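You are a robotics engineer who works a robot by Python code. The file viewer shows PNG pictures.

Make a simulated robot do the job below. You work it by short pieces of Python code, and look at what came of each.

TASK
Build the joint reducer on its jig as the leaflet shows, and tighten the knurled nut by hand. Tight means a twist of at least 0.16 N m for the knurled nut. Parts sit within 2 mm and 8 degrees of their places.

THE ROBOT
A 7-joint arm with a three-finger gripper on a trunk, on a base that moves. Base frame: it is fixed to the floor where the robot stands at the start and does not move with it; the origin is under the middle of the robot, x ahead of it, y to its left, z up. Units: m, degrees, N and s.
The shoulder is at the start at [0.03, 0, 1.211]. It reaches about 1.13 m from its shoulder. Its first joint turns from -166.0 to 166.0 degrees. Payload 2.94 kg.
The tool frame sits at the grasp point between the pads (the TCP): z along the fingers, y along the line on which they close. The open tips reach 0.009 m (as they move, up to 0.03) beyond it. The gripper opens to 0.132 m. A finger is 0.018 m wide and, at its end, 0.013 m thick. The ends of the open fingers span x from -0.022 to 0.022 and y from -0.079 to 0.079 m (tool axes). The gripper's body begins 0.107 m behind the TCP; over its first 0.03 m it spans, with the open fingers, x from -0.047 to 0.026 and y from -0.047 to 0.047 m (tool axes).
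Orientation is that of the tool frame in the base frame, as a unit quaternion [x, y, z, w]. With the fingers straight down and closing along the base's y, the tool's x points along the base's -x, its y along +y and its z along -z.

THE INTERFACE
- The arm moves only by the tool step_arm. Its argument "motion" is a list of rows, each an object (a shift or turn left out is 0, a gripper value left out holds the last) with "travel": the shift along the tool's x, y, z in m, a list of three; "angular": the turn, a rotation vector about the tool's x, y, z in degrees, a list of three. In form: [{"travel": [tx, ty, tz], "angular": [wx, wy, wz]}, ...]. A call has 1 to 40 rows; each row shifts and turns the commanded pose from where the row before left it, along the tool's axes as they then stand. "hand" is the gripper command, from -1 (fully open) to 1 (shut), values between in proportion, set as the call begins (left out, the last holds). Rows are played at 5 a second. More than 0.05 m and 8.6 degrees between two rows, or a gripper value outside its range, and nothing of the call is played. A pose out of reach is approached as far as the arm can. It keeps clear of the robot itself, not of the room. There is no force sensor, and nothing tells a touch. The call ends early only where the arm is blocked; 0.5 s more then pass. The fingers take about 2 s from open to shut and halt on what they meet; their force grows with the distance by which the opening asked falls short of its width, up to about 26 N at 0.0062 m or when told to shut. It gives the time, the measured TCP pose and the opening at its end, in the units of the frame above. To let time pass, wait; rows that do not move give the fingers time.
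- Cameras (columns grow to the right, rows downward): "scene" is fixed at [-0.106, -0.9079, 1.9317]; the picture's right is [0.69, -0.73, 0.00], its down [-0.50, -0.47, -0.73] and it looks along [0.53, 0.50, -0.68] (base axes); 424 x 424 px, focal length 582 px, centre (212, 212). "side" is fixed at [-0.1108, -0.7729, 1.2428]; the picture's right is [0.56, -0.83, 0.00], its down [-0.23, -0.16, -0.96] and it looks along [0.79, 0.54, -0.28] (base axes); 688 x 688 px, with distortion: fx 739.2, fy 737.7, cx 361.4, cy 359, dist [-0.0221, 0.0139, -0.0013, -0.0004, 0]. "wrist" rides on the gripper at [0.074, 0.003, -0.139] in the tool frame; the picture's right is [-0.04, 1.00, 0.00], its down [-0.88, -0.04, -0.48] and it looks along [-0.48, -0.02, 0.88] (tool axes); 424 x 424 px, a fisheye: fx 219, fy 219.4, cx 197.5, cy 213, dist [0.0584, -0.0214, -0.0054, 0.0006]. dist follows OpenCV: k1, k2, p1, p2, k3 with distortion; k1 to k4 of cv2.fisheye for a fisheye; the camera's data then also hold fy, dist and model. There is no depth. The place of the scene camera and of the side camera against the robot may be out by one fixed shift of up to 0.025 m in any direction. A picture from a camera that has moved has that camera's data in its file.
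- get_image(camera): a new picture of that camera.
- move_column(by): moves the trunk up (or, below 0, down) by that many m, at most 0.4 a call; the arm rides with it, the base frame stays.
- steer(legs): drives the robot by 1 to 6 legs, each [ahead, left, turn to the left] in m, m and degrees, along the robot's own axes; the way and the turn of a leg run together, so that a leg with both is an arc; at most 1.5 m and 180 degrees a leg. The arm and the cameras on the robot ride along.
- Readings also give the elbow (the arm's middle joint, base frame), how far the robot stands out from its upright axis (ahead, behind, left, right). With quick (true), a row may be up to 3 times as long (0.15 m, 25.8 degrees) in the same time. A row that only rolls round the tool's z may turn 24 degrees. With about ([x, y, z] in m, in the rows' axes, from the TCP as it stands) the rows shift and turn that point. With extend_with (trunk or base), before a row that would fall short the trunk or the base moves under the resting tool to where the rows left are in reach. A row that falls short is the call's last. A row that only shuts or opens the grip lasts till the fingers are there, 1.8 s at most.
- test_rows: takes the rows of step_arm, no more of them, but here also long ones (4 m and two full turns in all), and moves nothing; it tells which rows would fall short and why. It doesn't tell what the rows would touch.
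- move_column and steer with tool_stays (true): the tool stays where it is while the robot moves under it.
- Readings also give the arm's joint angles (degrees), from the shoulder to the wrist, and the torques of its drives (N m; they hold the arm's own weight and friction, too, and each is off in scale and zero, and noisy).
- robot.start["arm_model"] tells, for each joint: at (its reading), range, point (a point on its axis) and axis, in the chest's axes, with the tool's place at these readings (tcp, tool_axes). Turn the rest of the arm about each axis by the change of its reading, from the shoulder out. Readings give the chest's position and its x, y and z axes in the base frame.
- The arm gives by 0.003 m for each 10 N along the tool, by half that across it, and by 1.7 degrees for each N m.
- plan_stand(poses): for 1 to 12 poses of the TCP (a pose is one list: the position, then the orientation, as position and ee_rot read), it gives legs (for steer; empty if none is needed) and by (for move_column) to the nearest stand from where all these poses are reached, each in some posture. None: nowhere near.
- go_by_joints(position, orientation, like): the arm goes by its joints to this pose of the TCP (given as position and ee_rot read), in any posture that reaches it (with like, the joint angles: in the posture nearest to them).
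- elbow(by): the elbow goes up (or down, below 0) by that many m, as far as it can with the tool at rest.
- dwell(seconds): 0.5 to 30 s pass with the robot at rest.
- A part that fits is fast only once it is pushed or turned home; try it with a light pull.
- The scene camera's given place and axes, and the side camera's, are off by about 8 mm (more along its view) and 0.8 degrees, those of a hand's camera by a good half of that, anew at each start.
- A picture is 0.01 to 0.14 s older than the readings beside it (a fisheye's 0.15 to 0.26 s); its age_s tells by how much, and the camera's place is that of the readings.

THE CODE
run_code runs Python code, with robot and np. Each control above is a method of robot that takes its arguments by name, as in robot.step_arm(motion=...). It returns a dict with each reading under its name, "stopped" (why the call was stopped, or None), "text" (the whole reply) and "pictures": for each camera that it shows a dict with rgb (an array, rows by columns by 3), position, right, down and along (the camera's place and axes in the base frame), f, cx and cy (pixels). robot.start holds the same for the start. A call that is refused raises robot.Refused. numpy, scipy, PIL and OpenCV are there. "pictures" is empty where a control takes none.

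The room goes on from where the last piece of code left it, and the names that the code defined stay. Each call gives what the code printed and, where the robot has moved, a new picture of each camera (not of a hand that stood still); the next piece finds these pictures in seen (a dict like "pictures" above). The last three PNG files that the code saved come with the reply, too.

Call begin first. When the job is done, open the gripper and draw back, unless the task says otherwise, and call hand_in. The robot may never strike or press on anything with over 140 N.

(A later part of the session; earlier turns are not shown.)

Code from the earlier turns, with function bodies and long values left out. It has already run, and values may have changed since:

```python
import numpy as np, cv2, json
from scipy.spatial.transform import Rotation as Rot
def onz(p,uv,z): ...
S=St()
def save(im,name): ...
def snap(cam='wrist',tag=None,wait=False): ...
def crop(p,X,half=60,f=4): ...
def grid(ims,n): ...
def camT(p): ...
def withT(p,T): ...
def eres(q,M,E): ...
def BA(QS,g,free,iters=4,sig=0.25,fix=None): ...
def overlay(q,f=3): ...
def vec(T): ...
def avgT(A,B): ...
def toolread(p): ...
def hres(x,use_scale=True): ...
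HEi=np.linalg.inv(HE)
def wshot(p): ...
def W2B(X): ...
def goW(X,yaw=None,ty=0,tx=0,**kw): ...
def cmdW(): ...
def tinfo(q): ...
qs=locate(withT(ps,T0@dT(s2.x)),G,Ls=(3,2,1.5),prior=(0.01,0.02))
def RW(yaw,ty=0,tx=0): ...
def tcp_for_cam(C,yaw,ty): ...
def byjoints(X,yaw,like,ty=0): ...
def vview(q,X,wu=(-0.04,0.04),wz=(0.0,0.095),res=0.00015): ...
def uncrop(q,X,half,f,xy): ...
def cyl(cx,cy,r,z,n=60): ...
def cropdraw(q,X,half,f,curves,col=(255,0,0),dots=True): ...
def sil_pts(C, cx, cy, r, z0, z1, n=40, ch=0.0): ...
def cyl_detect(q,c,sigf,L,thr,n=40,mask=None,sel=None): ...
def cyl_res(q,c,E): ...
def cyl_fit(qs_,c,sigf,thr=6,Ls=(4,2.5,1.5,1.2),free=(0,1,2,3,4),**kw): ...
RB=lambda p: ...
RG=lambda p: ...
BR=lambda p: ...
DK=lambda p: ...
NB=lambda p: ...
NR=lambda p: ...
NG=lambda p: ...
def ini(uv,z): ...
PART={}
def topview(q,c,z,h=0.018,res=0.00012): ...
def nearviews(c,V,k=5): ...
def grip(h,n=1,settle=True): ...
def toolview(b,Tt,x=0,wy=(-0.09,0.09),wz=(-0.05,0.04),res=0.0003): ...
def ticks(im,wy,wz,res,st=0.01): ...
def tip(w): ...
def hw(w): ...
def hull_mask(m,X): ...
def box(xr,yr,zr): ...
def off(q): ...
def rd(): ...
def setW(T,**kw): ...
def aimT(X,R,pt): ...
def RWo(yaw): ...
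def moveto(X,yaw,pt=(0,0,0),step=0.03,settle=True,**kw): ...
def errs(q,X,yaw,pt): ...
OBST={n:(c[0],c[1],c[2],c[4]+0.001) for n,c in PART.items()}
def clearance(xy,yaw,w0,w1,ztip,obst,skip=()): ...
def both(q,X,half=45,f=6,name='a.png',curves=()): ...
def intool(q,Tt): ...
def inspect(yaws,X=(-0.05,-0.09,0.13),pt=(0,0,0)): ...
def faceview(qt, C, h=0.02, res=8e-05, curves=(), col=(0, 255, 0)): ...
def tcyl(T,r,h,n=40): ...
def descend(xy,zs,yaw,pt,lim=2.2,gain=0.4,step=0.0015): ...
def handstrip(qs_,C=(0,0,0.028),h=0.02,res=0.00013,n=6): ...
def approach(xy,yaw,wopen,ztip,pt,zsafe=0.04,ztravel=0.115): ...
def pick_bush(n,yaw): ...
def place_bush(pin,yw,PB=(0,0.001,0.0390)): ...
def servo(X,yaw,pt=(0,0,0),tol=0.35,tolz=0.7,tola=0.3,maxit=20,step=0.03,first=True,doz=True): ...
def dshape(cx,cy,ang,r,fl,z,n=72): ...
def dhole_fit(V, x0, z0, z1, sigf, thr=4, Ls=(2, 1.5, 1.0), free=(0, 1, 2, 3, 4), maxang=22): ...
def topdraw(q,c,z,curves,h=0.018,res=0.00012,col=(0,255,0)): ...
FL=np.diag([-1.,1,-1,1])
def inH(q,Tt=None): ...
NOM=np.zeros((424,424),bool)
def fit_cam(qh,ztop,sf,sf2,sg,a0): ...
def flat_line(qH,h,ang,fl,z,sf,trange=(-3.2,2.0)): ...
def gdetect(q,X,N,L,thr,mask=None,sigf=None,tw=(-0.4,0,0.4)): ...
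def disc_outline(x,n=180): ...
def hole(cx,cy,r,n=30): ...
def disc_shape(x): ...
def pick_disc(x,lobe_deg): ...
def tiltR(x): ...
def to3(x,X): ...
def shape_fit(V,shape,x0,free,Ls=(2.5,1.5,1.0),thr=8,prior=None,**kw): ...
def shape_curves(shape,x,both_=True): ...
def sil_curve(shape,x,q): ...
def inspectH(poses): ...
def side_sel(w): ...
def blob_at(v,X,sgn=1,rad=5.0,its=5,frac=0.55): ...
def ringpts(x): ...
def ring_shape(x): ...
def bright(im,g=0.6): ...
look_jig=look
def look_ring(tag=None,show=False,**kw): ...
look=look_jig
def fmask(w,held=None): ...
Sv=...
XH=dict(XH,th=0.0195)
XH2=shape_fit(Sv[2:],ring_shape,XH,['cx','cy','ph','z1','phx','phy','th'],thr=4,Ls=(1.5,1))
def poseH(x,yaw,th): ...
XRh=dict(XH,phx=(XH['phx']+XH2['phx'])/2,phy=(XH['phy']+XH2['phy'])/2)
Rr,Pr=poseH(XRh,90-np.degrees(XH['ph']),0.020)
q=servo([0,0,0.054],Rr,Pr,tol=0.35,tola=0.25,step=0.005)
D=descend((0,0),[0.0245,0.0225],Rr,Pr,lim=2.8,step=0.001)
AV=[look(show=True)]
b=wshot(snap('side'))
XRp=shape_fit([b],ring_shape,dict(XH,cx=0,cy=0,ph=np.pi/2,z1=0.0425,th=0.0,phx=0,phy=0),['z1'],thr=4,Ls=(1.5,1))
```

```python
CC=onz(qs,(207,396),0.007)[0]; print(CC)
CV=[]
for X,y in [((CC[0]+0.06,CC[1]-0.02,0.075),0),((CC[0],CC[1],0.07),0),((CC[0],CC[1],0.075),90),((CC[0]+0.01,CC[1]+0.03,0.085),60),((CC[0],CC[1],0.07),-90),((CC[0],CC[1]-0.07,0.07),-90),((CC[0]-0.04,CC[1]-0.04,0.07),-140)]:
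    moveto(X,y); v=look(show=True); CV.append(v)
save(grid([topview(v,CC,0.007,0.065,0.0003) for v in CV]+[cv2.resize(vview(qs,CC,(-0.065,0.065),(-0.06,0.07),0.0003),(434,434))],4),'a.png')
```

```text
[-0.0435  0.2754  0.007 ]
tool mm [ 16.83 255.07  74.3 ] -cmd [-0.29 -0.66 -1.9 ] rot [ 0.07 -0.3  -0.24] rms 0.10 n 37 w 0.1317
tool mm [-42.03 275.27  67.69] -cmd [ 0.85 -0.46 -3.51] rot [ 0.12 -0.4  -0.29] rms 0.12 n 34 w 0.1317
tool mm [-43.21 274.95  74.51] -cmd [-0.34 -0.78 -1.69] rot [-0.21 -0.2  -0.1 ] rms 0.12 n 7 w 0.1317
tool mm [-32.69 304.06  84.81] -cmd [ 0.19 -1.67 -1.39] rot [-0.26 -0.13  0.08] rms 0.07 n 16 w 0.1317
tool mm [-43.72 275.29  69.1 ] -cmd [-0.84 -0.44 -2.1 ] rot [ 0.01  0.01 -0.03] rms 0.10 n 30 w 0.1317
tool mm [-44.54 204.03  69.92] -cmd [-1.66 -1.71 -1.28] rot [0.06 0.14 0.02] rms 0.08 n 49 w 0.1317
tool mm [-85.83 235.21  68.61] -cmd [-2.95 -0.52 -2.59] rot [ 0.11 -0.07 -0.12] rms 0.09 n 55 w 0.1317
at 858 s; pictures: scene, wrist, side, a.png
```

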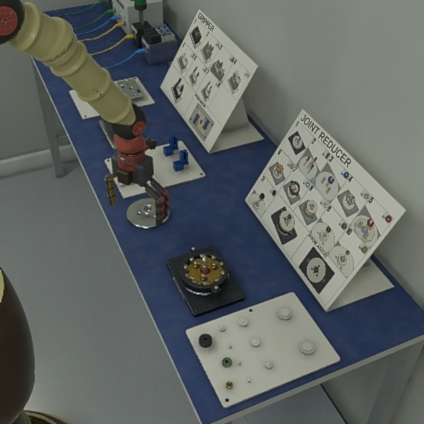

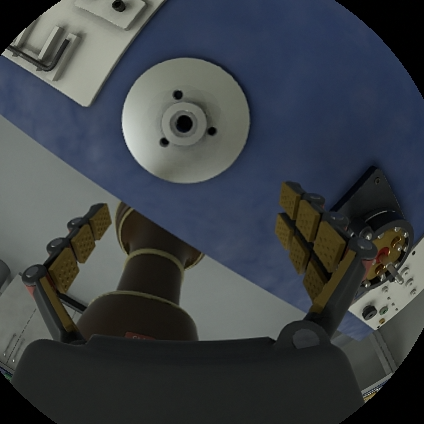

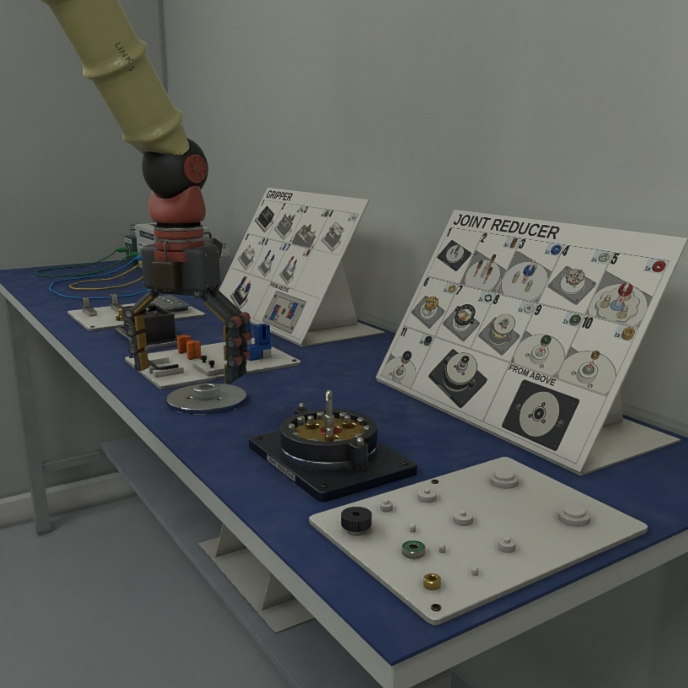

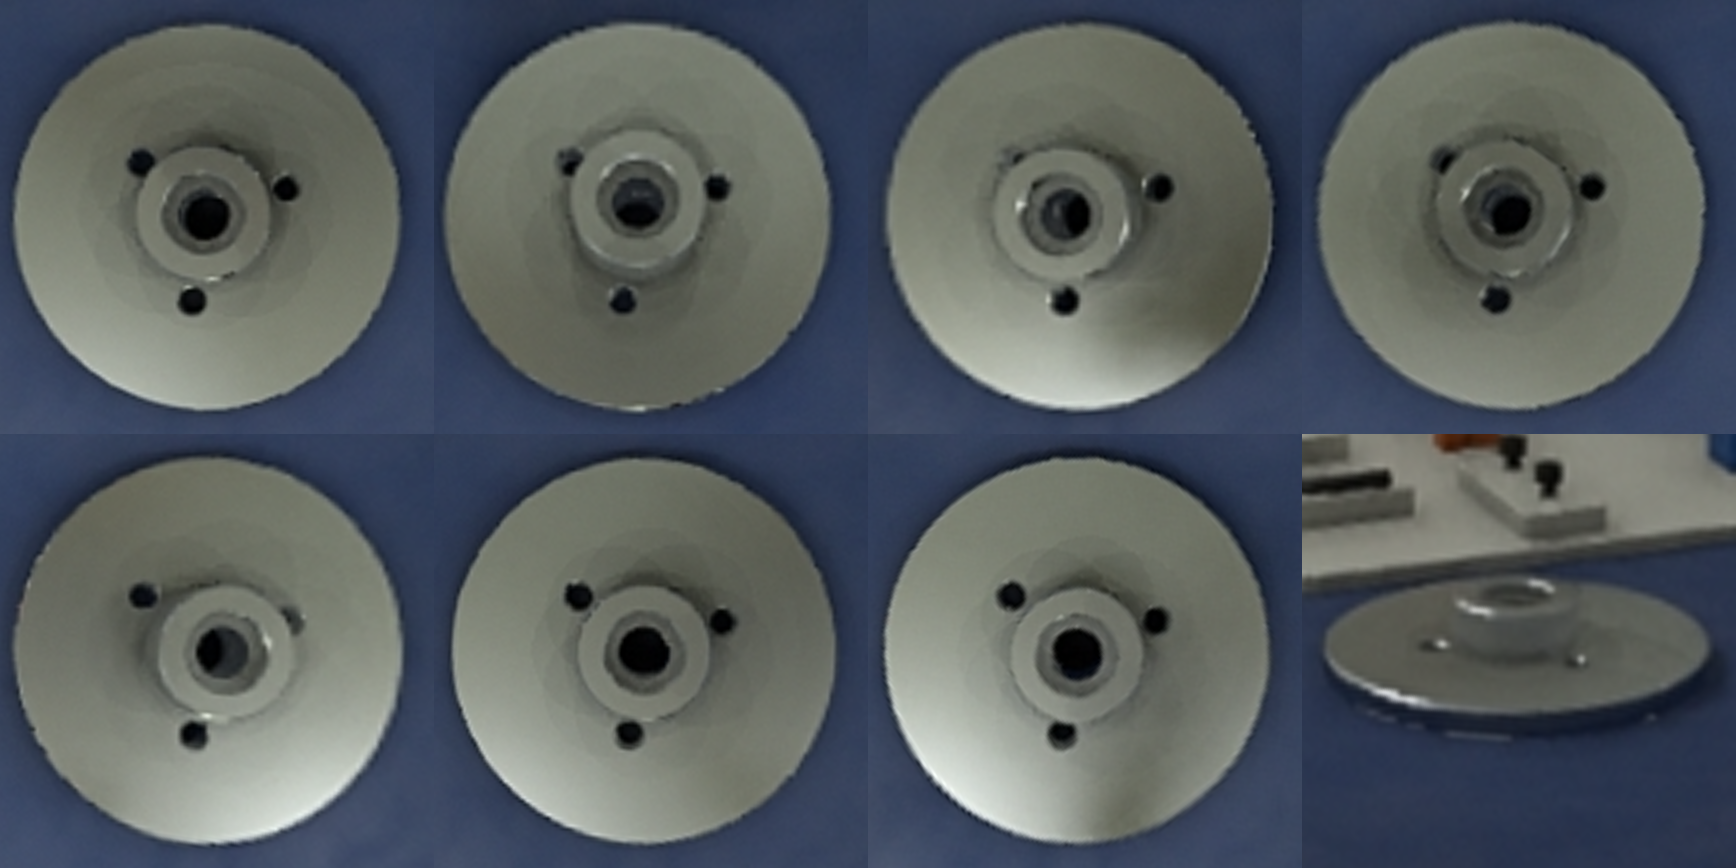

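```python
def ring2(cx,cy,r,n): p_,n_=hole(cx,cy,r,n); return p_,-n_
def cover_shape(x):
    P_=[ring2(x['cx'],x['cy'],x['ro'],120)]+[hole(x['cx']+x['rp']*np.cos(x['ph']+k*2*np.pi/3),x['cy']+x['rp']*np.sin(x['ph']+k*2*np.pi/3),x['rh'],24) for k in range(3)]
    X=np.vstack([p[0] for p in P_]); N=np.vstack([p[1] for p in P_])
    def vis(q,X3,N3,face):
        t=(x['z1']+x['hh']-X3[:,2])/(q['position'][2]-X3[:,2]); Y=X3[:,:2]+(q['position'][:2]-X3[:,:2])*t[:,None]
        return (np.hypot(Y[:,0]-x['cx'],Y[:,1]-x['cy'])>x['rhub']+0.001)&~(face&(np.arange(len(X3))>=120)&(np.linalg.norm(q['position'][:2]-X3[:,:2],axis=1)>0.06))
    return X,N,x['z1']-x['th'],x['z1'],vis
XC=dict(cx=CC[0]+0.0003,cy=CC[1]+0.003,ro=0.0577,rp=0.0255,rh=0.0039,ph=np.radians(50.3),z1=0.0065,th=0.0,hh=0.012,rhub=0.019)
XC=shape_fit(CV,cover_shape,XC,['cx','cy','ro','rp','rh','ph','z1'],Ls=(3,2,1),thr=8)
def hub_shape(x):
    P_=[ring2(x['cx'],x['cy'],x['rhub'],60),hole(x['cx'],x['cy'],x['rrec'],40)]
    return np.vstack([p[0] for p in P_]),np.vstack([p[1] for p in P_]),x['zh'],x['zh']
XHub=shape_fit(CV,hub_shape,dict(XC,zh=0.0195,rhub=0.018,rrec=0.0115),['rhub','rrec','zh'],Ls=(2,1.5,1),thr=3)
cvs=shape_curves(cover_shape,XC,False)+shape_curves(hub_shape,XHub,False)
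save(grid([cropdraw(v,[XC['cx'],XC['cy'],0.01],40,7,cvs,(0,255,0)) for v in (CV[0],CV[1],CV[2],CV[4],CV[5],qs)],3),'a.png')
```

```text
{'cx': -43.31, 'cy': 277.8, 'ro': 57.87, 'rp': 25.54, 'rh': 3.99, 'ph': 50.13, 'z1': 6.43} rms 0.40 n 1104
{'rhub': 18.74, 'rrec': 11.7, 'zh': 19.16} rms 0.51 n 620
at 858 s; pictures: a.png
```

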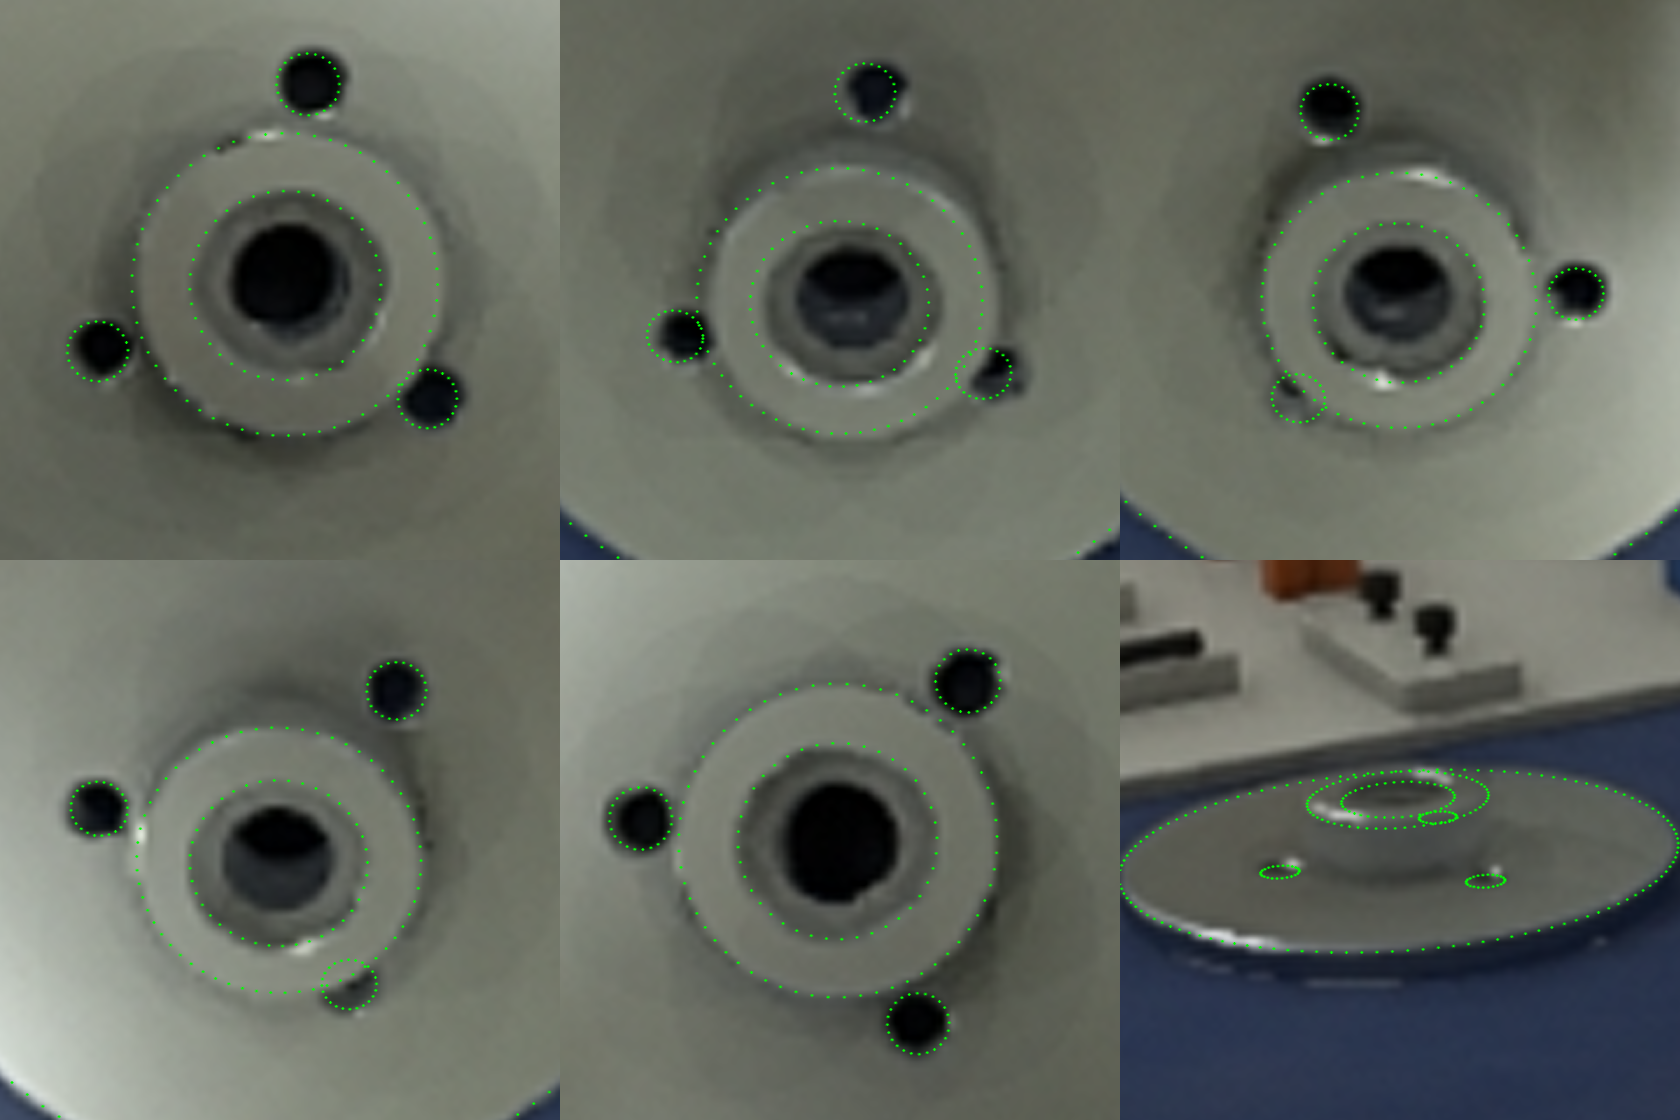

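```python
import io, contextlib
def look_cover(tag=None,show=False,**kw):
    q=look_jig()
    with contextlib.redirect_stdout(io.StringIO()): x=shape_fit([q],cover_shape,XC,['cx','cy'],Ls=(3,1.5),thr=8)
    T=camT(q); T[:2,3]-=[x['cx']-XC['cx'],x['cy']-XC['cy']]; q=withT(q,T); q['tool']=T@HEi
    if show: tinfo(q)
    return q
look=look_cover
xy=(XC['cx'],XC['cy']); yw=-9.9; PH=(0,0.0003,tip(0.037))
try:
    moveto([*xy,0.06],-60,PH,settle=False); grip(hw(0.05))
    q=approach(xy,yw,0.05,0.0100,PH,zsafe=0.03,ztravel=0.06); b0=wshot(snap('side'))
    print(grip(hw(0.042)),grip(hw(0.035)),grip(hw(0.028)))
    qg=look(show=True); b1=wshot(snap('side'))
finally: look=look_jig
top=np.linalg.inv(qg['tool'])@[*xy,XC['z1'],1]; print(top)
S.held=(0,0,0.059,0.03,0.042)
moveto([*xy,0.02],yw,PH,step=0.002,settle=False); moveto([*xy,0.06],yw,PH,step=0.008,settle=False); moveto([-0.01,0.2,0.12],yw,PH,step=0.02)
save(grid([crop(v,[*xy,0.015],70,3.2) for v in (q,qg,b0,b1)],4),'b.png'); print(S.last['grip_width'])
```

```text
servo it 1 err mm [-0.03  0.39  0.09] deg [ 0.08  0.06 -0.09] bias [1.5 0.1 2.5] rms 0.07 n 65 w 0.0497
servo it 1 err mm [ 0.19 -0.12  0.1 ] deg [ 0.14 -0.09 -0.12] bias [1.2 0.7 2.7] rms 0.07 n 47 w 0.0497
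0.0417 0.0374 0.0374
tool mm [-42.97 277.1   40.09] -cmd [-0.93 -1.05 -2.6 ] rot [-0.11 -0.06 -0.11] rms 0.07 n 46 w 0.0374
[0.0004 0.0007 0.0337 1.    ]
0.0374
at 880 s; pictures: scene, wrist, side, b.png
```

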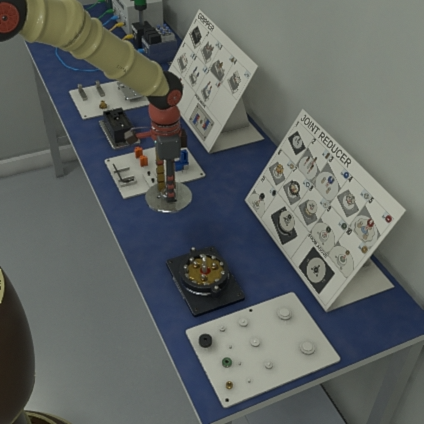

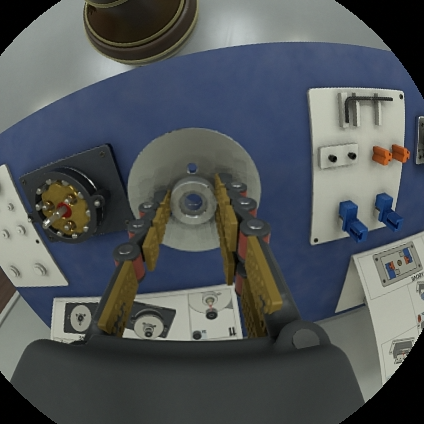

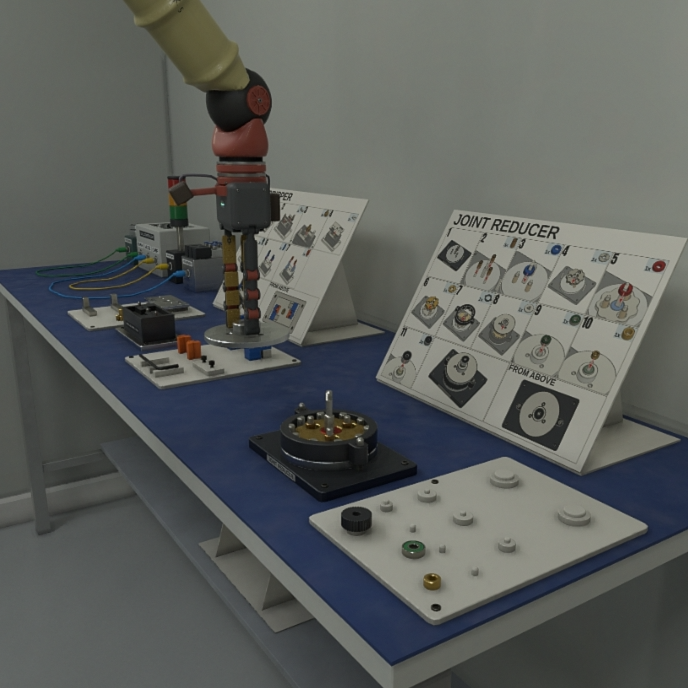

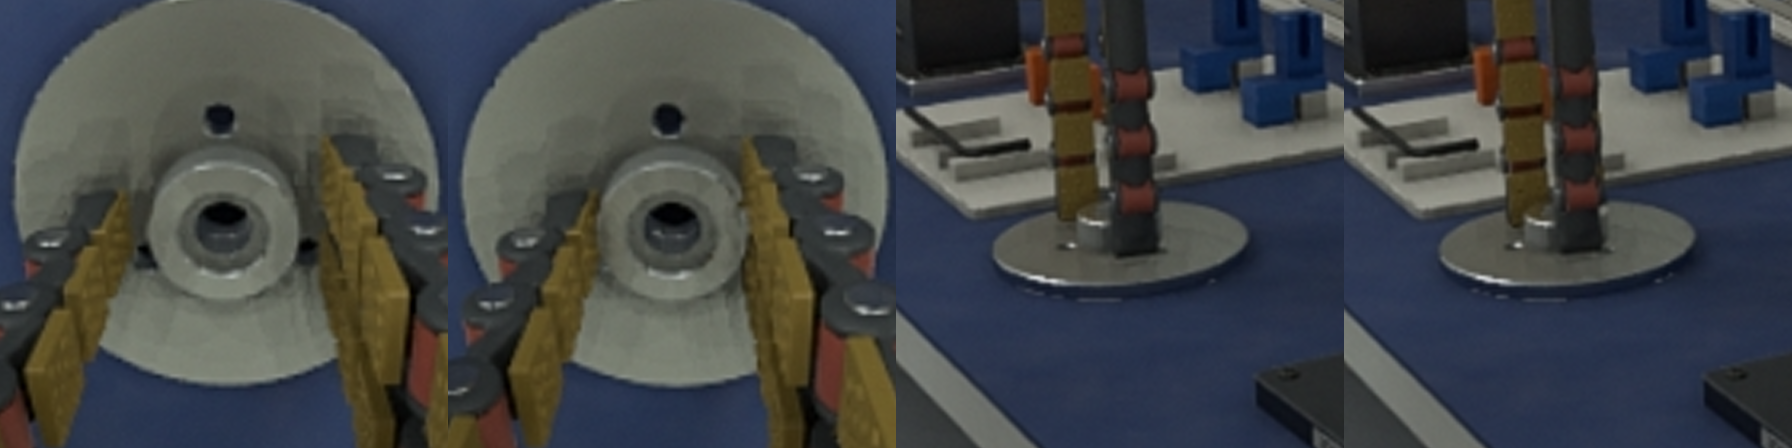

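```python
Wv,Sv=inspectH([((0.03,0.16,0.11),-10),((0.0,0.0,0.15),57),((0.0,0.0,0.15),-33)])
xh0=dict(XC,cx=-top[0],cy=top[1],z1=-top[2],ph=np.radians(60),phx=0,phy=0)
XH=shape_fit(Wv[:1],cover_shape,xh0,['cx','cy','ph'],thr=8,Ls=(2,1))
XH1=shape_fit(Wv[:1],cover_shape,XH,['cx','cy','ph','z1','phx','phy'],thr=8,Ls=(1.5,1))
def rim_only(x):
    X,N,z0,z1,vis=cover_shape(x); return X[:120],N[:120],z1-x['th'],z1
Sv[1]['sel']=lambda X,N,face: face|(np.abs(X[:,1])>0.042)
Sv[2]['sel']=lambda X,N,face: face|(np.abs(X[:,0])>0.03)
XH2=shape_fit(Sv[1:],rim_only,dict(XH,th=0.0),['cx','cy','z1','phx','phy','th'],thr=6,Ls=(2,1))
save(grid([cropdraw(v,[0,0,-0.03],75,4,sil_curve(cover_shape,XH,v),(0,255,0)) for v in Wv[:1]+Sv[1:]],3),'a.png')
```

```text
{'cx': -0.6, 'cy': 0.77, 'ph': 60.43} rms 0.46 n 101
{'cx': -0.63, 'cy': 0.86, 'ph': 60.35, 'z1': -32.74, 'phx': -0.61, 'phy': -0.6} rms 0.25 n 102
{'cx': -0.07, 'cy': 0.02, 'z1': -32.93, 'phx': 0.06, 'phy': -0.24, 'th': 0.77} rms 0.12 n 164
at 889 s; pictures: scene, wrist, side, a.png
```

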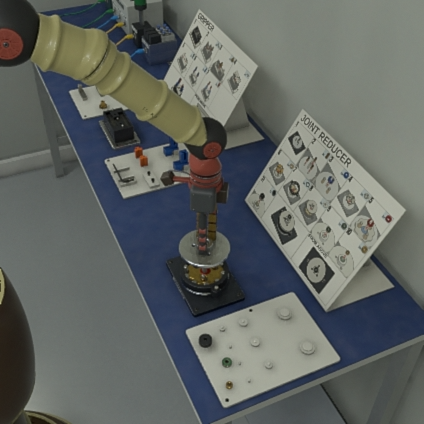

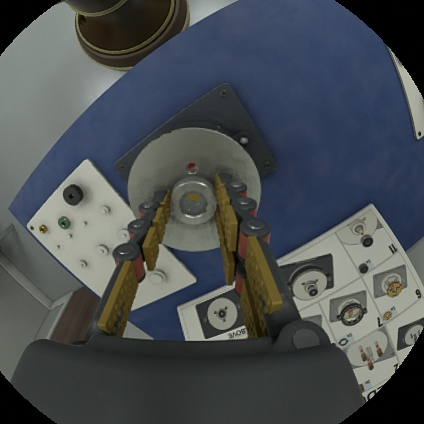

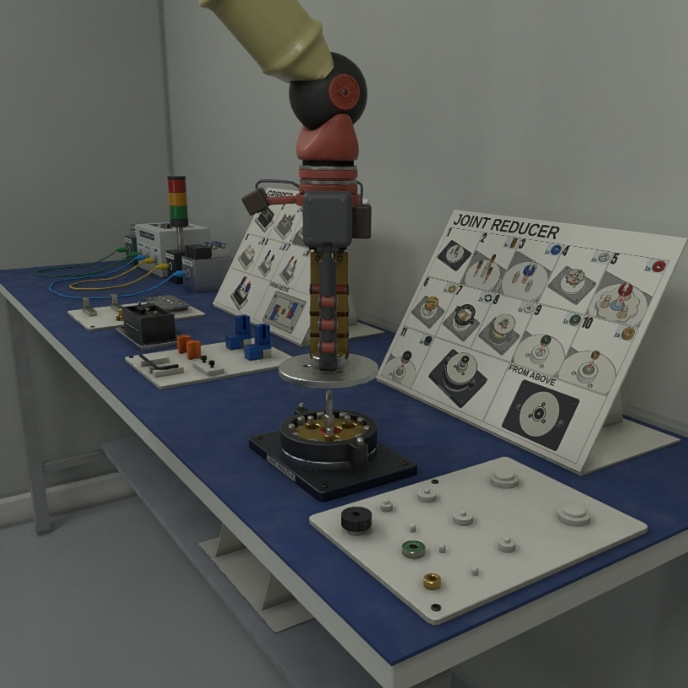

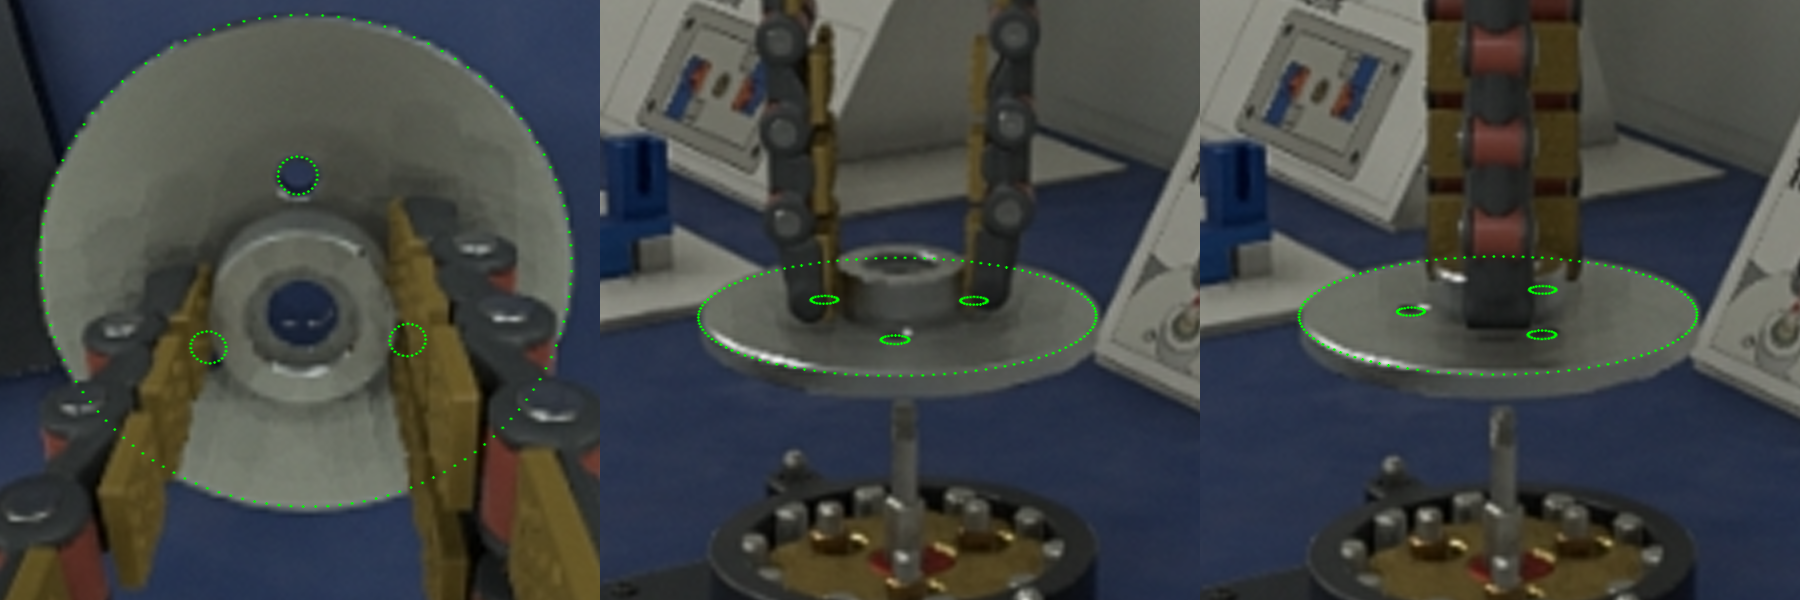

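```python
XCh=dict(XH,cx=-0.00045,cy=0.00065,z1=-0.033,phx=np.radians(-0.15),phy=np.radians(-0.35))
Rc,Pc=poseH(XCh,120-60.35,0.0068); print(Pc)
q=servo([0,0,0.092],Rc,Pc,tol=0.5,tolz=1,step=0.01)
D=descend((0,0),[0.082,0.072,0.064],Rc,Pc,lim=3,step=0.003)
q=servo([0,0,0.0595],Rc,Pc,tol=0.4,step=0.002)
D+=descend((0,0),[0.056],Rc,Pc,lim=3,step=0.001)
q=servo([0,0,0.0528],Rc,Pc,tol=0.35,step=0.001)
b=both(q,[0,0,0.055],70,4.5,name='a.png')
```

```text
[0.0004 0.0006 0.0398]
servo it 6 err mm [ 0.    0.07 -0.47] deg [-0.04 -0.1  -0.36] bias [ 0.7 -0.8  2.5] rms 0.08 n 124 w 0.0374
z 82.0 err [-0.54  0.37  0.25] deg [-0.02 -0.13 -0.35] w 0.0374 tq [-23.37, -17.87, -12.65] rms 0.08
z 72.0 err [ 0.2  -0.49 -0.6 ] deg [ 0.   -0.15 -0.35] w 0.0374 tq [-23.76, -17.98, -12.27] rms 0.07
z 64.0 err [0.94 0.46 0.05] deg [ 0.07 -0.16 -0.39] w 0.0374 tq [-23.56, -17.86, -12.42] rms 0.09
servo it 3 err mm [0.   0.28 0.33] deg [ 0.07 -0.04  0.11] bias [ 0.1 -0.2  3. ] rms 0.11 n 114 w 0.0374
z 56.0 err [-0.01 -0.6   0.5 ] deg [ 0.1  -0.05  0.1 ] w 0.0374 tq [-23.76, -17.9, -11.9] rms 0.09
servo it 3 err mm [-0.4   0.04 -0.12] deg [0.14 0.11 0.13] bias [ 0.2 -0.1  2.3] rms 0.11 n 114 w 0.0374
at 914 s; pictures: scene, wrist, side, a.png
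```

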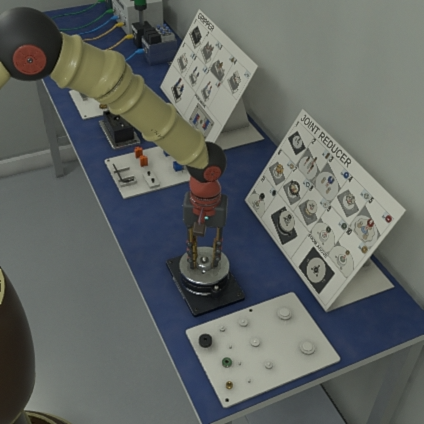

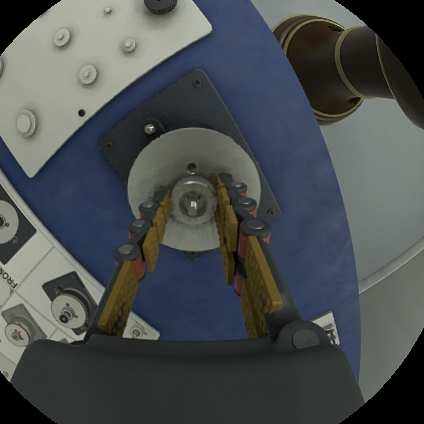

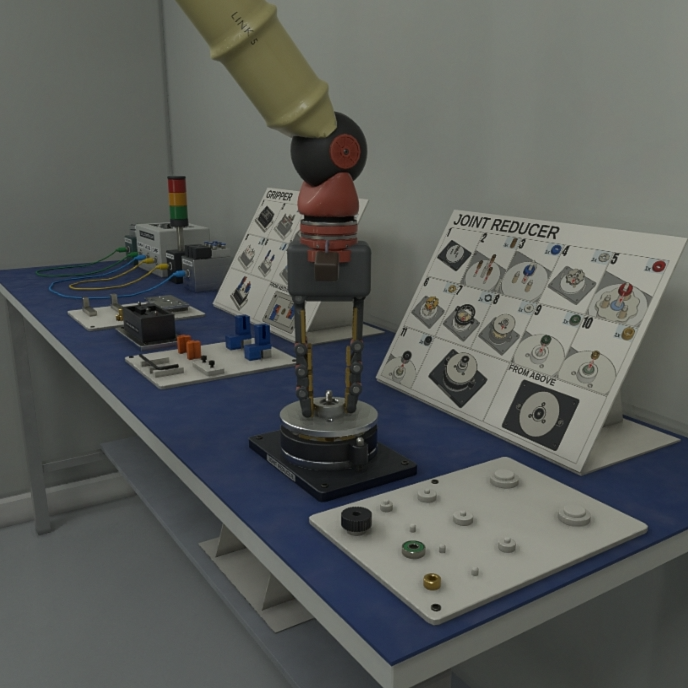

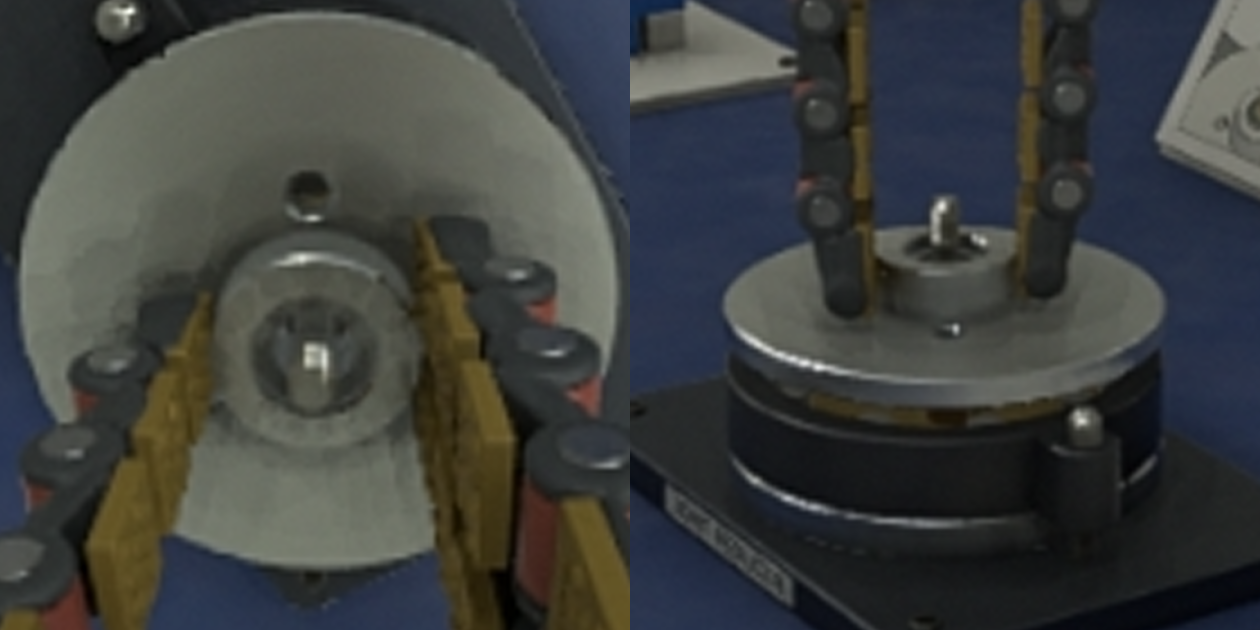

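```python
D=[q]+descend((0,0),[0.0495,0.0465,0.0438],Rc,Pc,lim=2.6,step=0.001)
save(handstrip(D,C=(0,0,0.03),h=0.06,res=0.00028,n=4),'b.png'); b=both(D[-1],[0,0,0.055],70,4.5,name='a.png')
```

```text
z 49.5 err [ 0.06  0.27 -0.03] deg [0.   0.11 0.11] w 0.0374 tq [-24.35, -18.04, -12.15] rms 0.09
z 46.5 err [-0.28  0.16 -1.31] deg [ 0.05 -0.01  0.17] w 0.0374 tq [-24.26, -17.47, -10.54] rms 0.10
z 43.8 err [-0.27  0.03  0.92] deg [ 0.02 -0.09  0.16] w 0.0374 tq [-22.99, -16.3, -9.67] rms 0.09
at 920 s; pictures: scene, wrist, side, b.png, a.png
```

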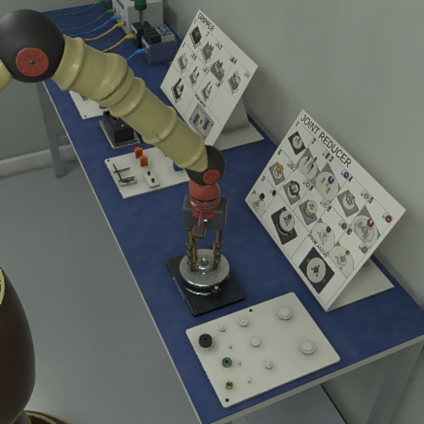

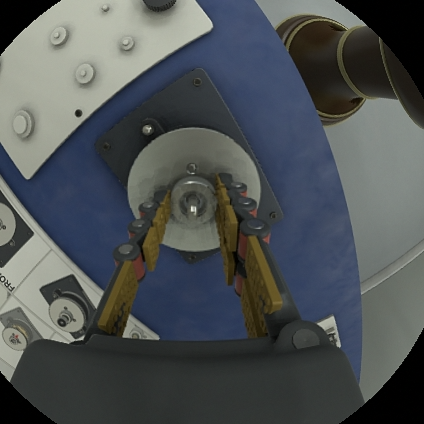

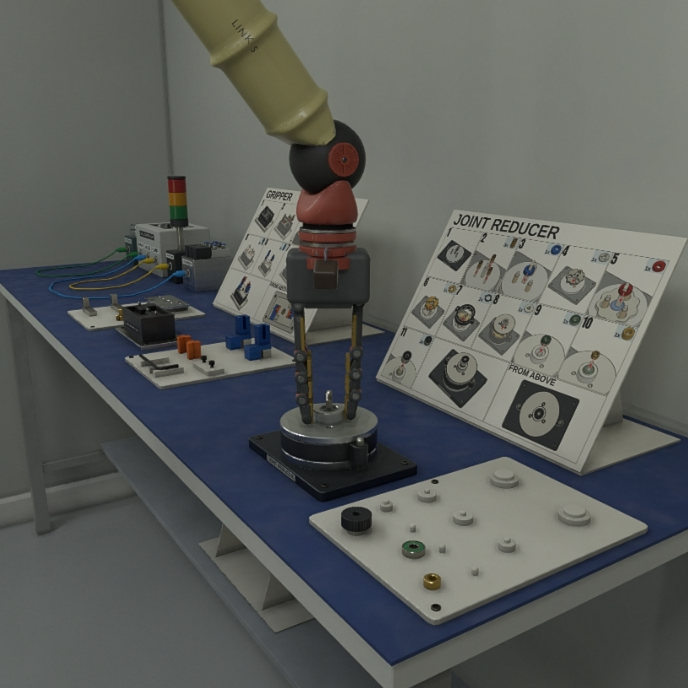

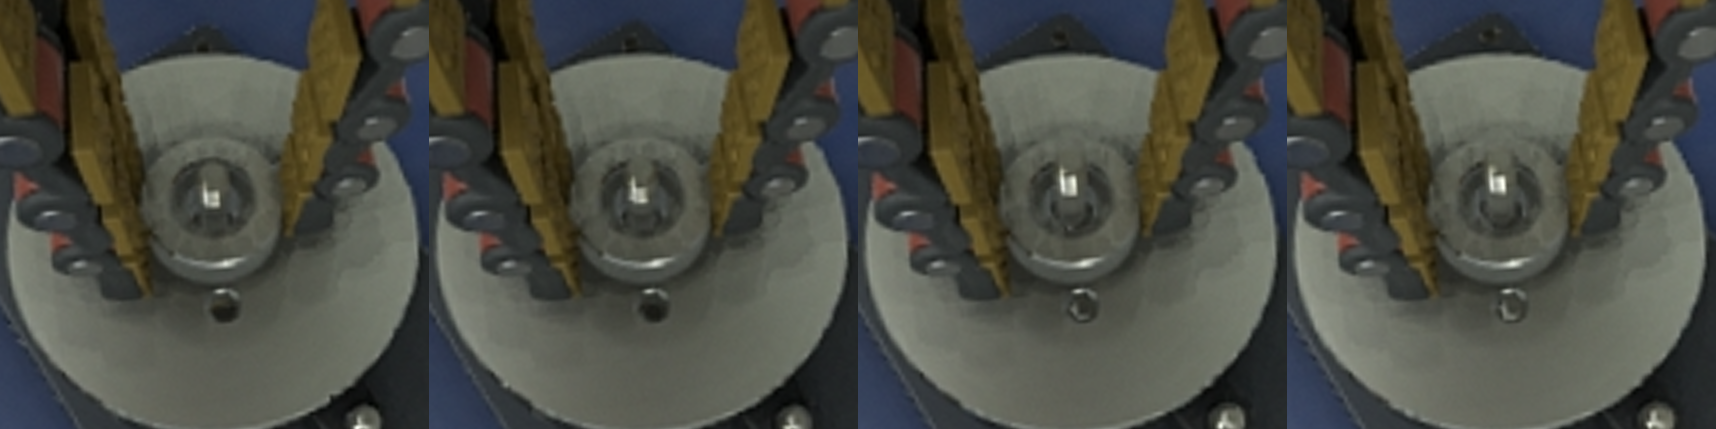

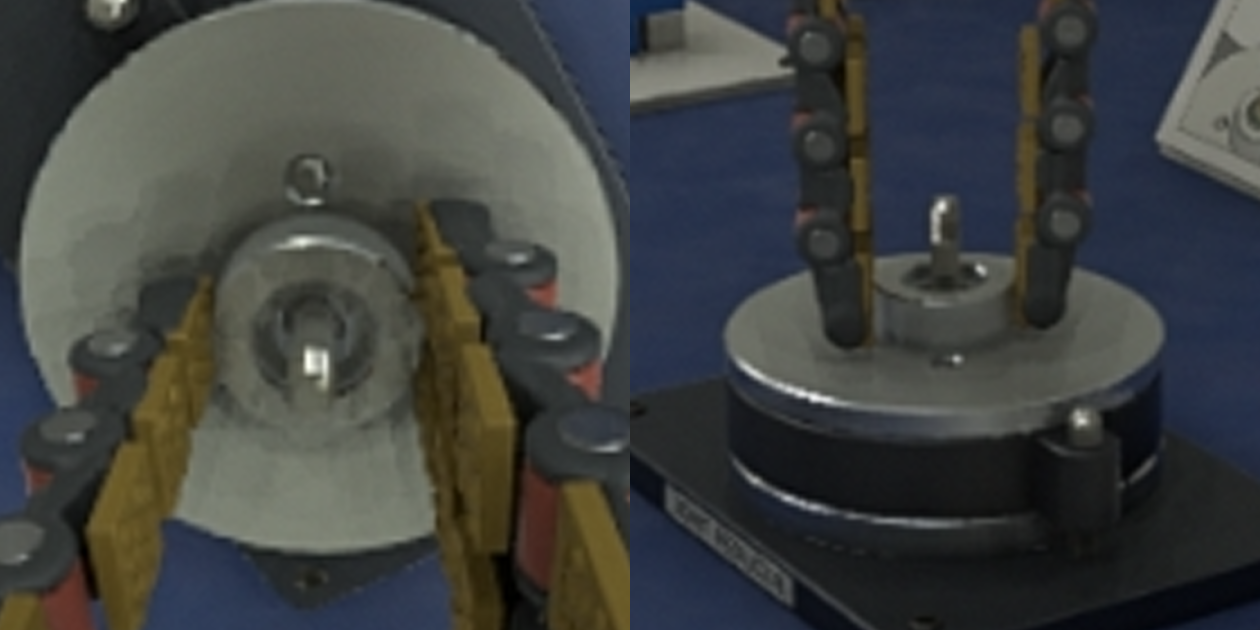

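```python
D=descend((0,0),[0.0425,0.0415],Rc,Pc,lim=2.6,step=0.001)
print(grip(hw(0.048))); S.held=None
moveto([0,0,0.06],Rc,Pc,step=0.004,settle=False); moveto([0,0,0.10],Rc,Pc,settle=False); grip(-1)
AV=[]
for X,y,ty in (([0.04,0.05,0.11],57,0),([0.06,0,0.11],0,0),([0.0,-0.04,0.11],-80,0),([0.0,0,0.11],-140,0)):
    moveto(X,y); AV.append(look())
b=wshot(snap('side'))
XCp=shape_fit(AV,cover_shape,dict(XC,cx=0,cy=0,ph=0,z1=0.0495),['cx','cy','ph','z1','phx','phy'][:4],Ls=(2,1))
XCs=shape_fit([b],rim_only,dict(XCp,phx=0,phy=0,th=0.0007),['z1','phx','phy'],Ls=(1.5,1),thr=6)
XHp=shape_fit(AV,hub_shape,dict(XHub,cx=XCp['cx'],cy=XCp['cy'],zh=XCp['z1']+0.0127),['zh'],Ls=(1.5,1),thr=3)
cvs=shape_curves(cover_shape,XCp,False)
save(bright(grid([cropdraw(v,[0,0,0.05],70,5,cvs[:0]+[cvs[0][:120]],(0,255,0)) for v in (AV[1],b)],2),0.8),'a.png')
```

```text
z 42.5 err [-0.25  0.03  1.98] deg [ 0.01 -0.11  0.16] w 0.0374 tq [-20.98, -15.9, -10.48] rms 0.09
z 41.5 err [-0.34  0.06  2.9 ] deg [ 0.02 -0.06  0.16] w 0.0374 tq [-20.01, -15.31, -10.08] rms 0.09
LAG
0.0477
{'cx': -0.01, 'cy': 0.36, 'ph': -0.39, 'z1': 51.38} rms 0.28 n 663
{'z1': 51.24, 'phx': 0.02, 'phy': -0.2} rms 0.18 n 115
{'zh': 64.67} rms 0.58 n 384
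at 939 s; pictures: scene, wrist, side, a.png
```

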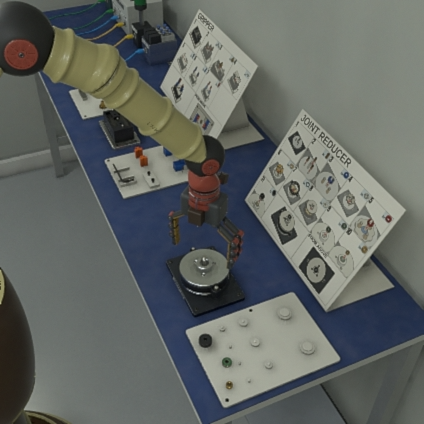

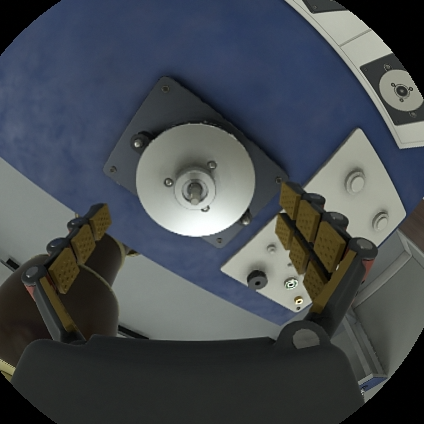

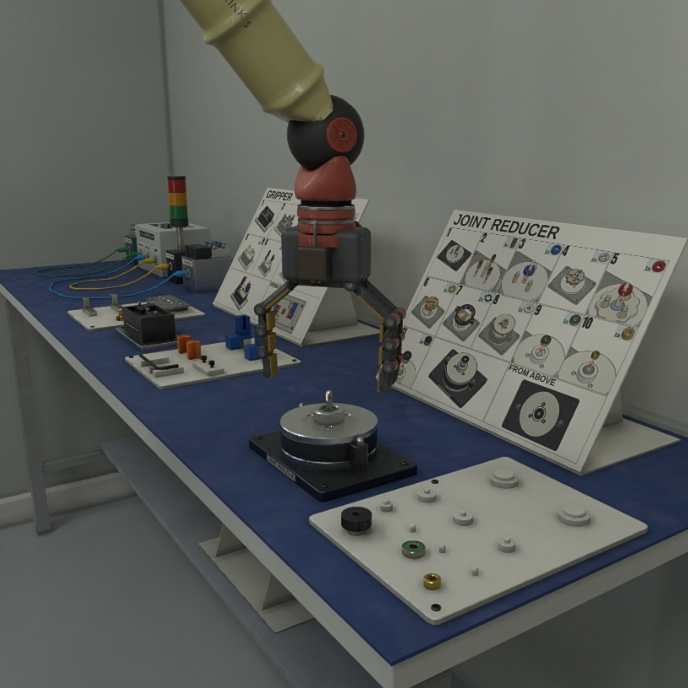

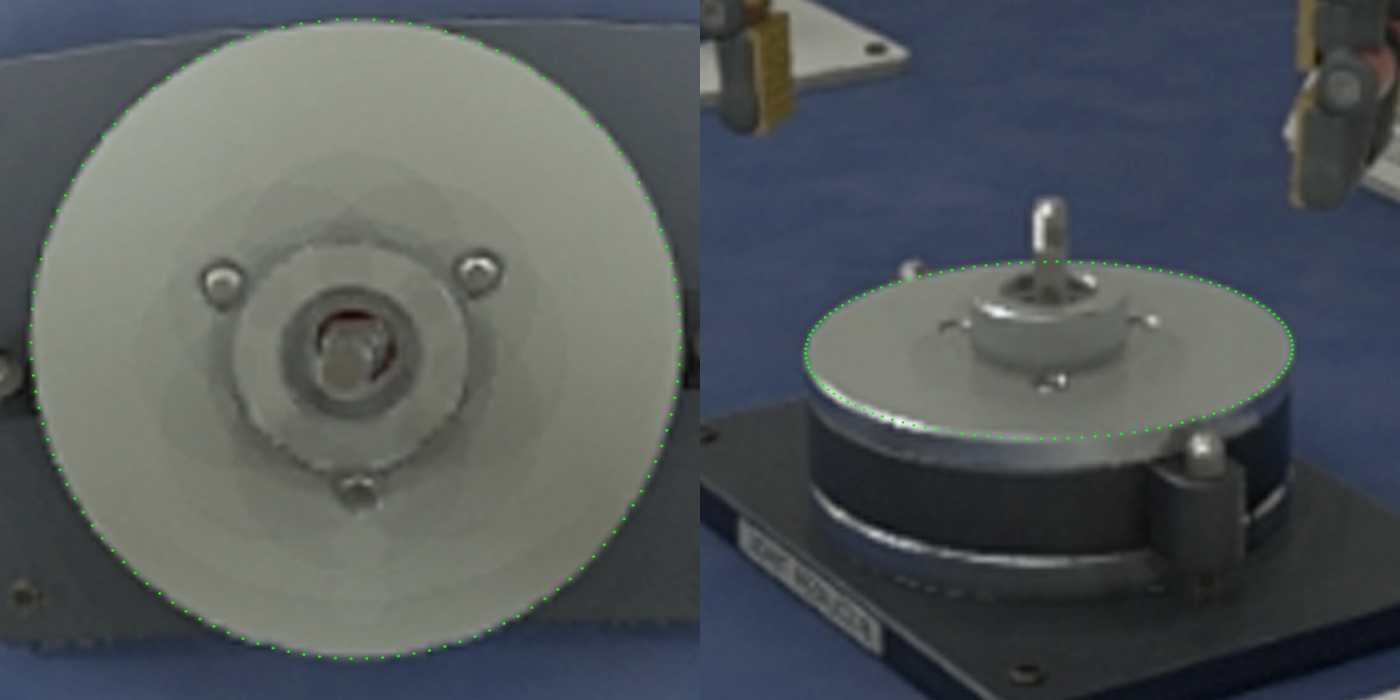

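```python
OBST['pg6']=(-0.026,-0.2,0.003,0.0135)
c=PART['bear']
cl=[(y,float(clearance(c,y,0.02,0.03,0.008,OBST,('bear',))[0])) for y in range(-150,121,15)]; print(cl)
yw=max([v for v in cl if -100<v[0]<100],key=lambda v:v[1])[0]; print(yw)
PTb=(0,0.0007,tip(0.021))
q=approach(c[:2],yw,0.030,0.0083,PTb,zsafe=0.032,ztravel=0.12); b0=wshot(snap('side'))
print(grip(hw(0.025)),grip(hw(0.019)),grip(hw(0.013))); S.held=(0,0,0.012,0.023,0.034)
qg=look(show=True); b1=wshot(snap('side'))
moveto([c[0],c[1],0.025],yw,PTb,step=0.003,settle=False); moveto([c[0],c[1],0.06],yw,PTb,settle=False); moveto([0.06,-0.235,0.05],0,PTb)
qh=look(show=True)
X=[c[0],c[1],0.012]; save(grid([crop(v,X,35,6) for v in (q,qg,b0,b1)],4),'b.png')
top=np.linalg.inv(qg['tool'])@[c[0],c[1],0.013,1]; print(top)
qH=inH(qh); cc,e,m=cyl_fit([qH],[0,0.0007,0.0108,-top[2]-0.0067,-top[2]-0.0004],NR,thr=8,free=(0,1,2),mask=NOM,sel=lambda X,N,f:np.abs(N[:,1])<0.8,n=90,Ls=(2,1.5,1)); print(cc*1000,e,m)
save(topdraw(qH,cc,cc[4],[cyl(cc[0],cc[1],r_,z) for r_,z in ((cc[2],cc[3]),(cc[2],cc[4]),(0.0042,cc[4]))],0.018,0.00006),'a.png')
```

```text
[(-150, -3.0), (-135, -3.0), (-120, -3.0), (-105, -3.0), (-90, -3.0), (-75, -3.0), (-60, -2.1), (-45, 1.3), (-30, 7.2), (-15, 6.1), (0, 1.4), (15, 6.6), (30, 1.5), (45, -3.0), (60, -3.0), (75, -3.0), (90, -0.5), (105, 5.3), (120, 7.5)]
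-30
servo it 2 err mm [-0.04 -0.38 -0.87] deg [ 0.05 -0.08  0.13] bias [ 1.1 -1.4  2.4] rms 0.08 n 133 w 0.0296
servo it 4 err mm [-0.11  0.29  0.52] deg [0.11 0.1  0.14] bias [ 1.3 -1.1  3.3] rms 0.08 n 124 w 0.0296
0.0244 0.0214 0.0214
tool mm [ -50.42 -232.92   37.59] -cmd [-1.34  1.21 -3.68] rot [ 0.15 -0.11  0.11] rms 0.07 n 124 w 0.0214
tool mm [  56.92 -236.25   77.35] -cmd [-4.38  0.51 -5.63] rot [-0.03 -0.01 -0.13] rms 0.12 n 168 w 0.0214
[-0.0001  0.0006  0.0246  1.    ]
[ -0.2558   0.7234  10.7128 -31.2947 -24.9947] 0.12986067133941304 52
at 963 s; pictures: scene, wrist, side, b.png, a.png
```

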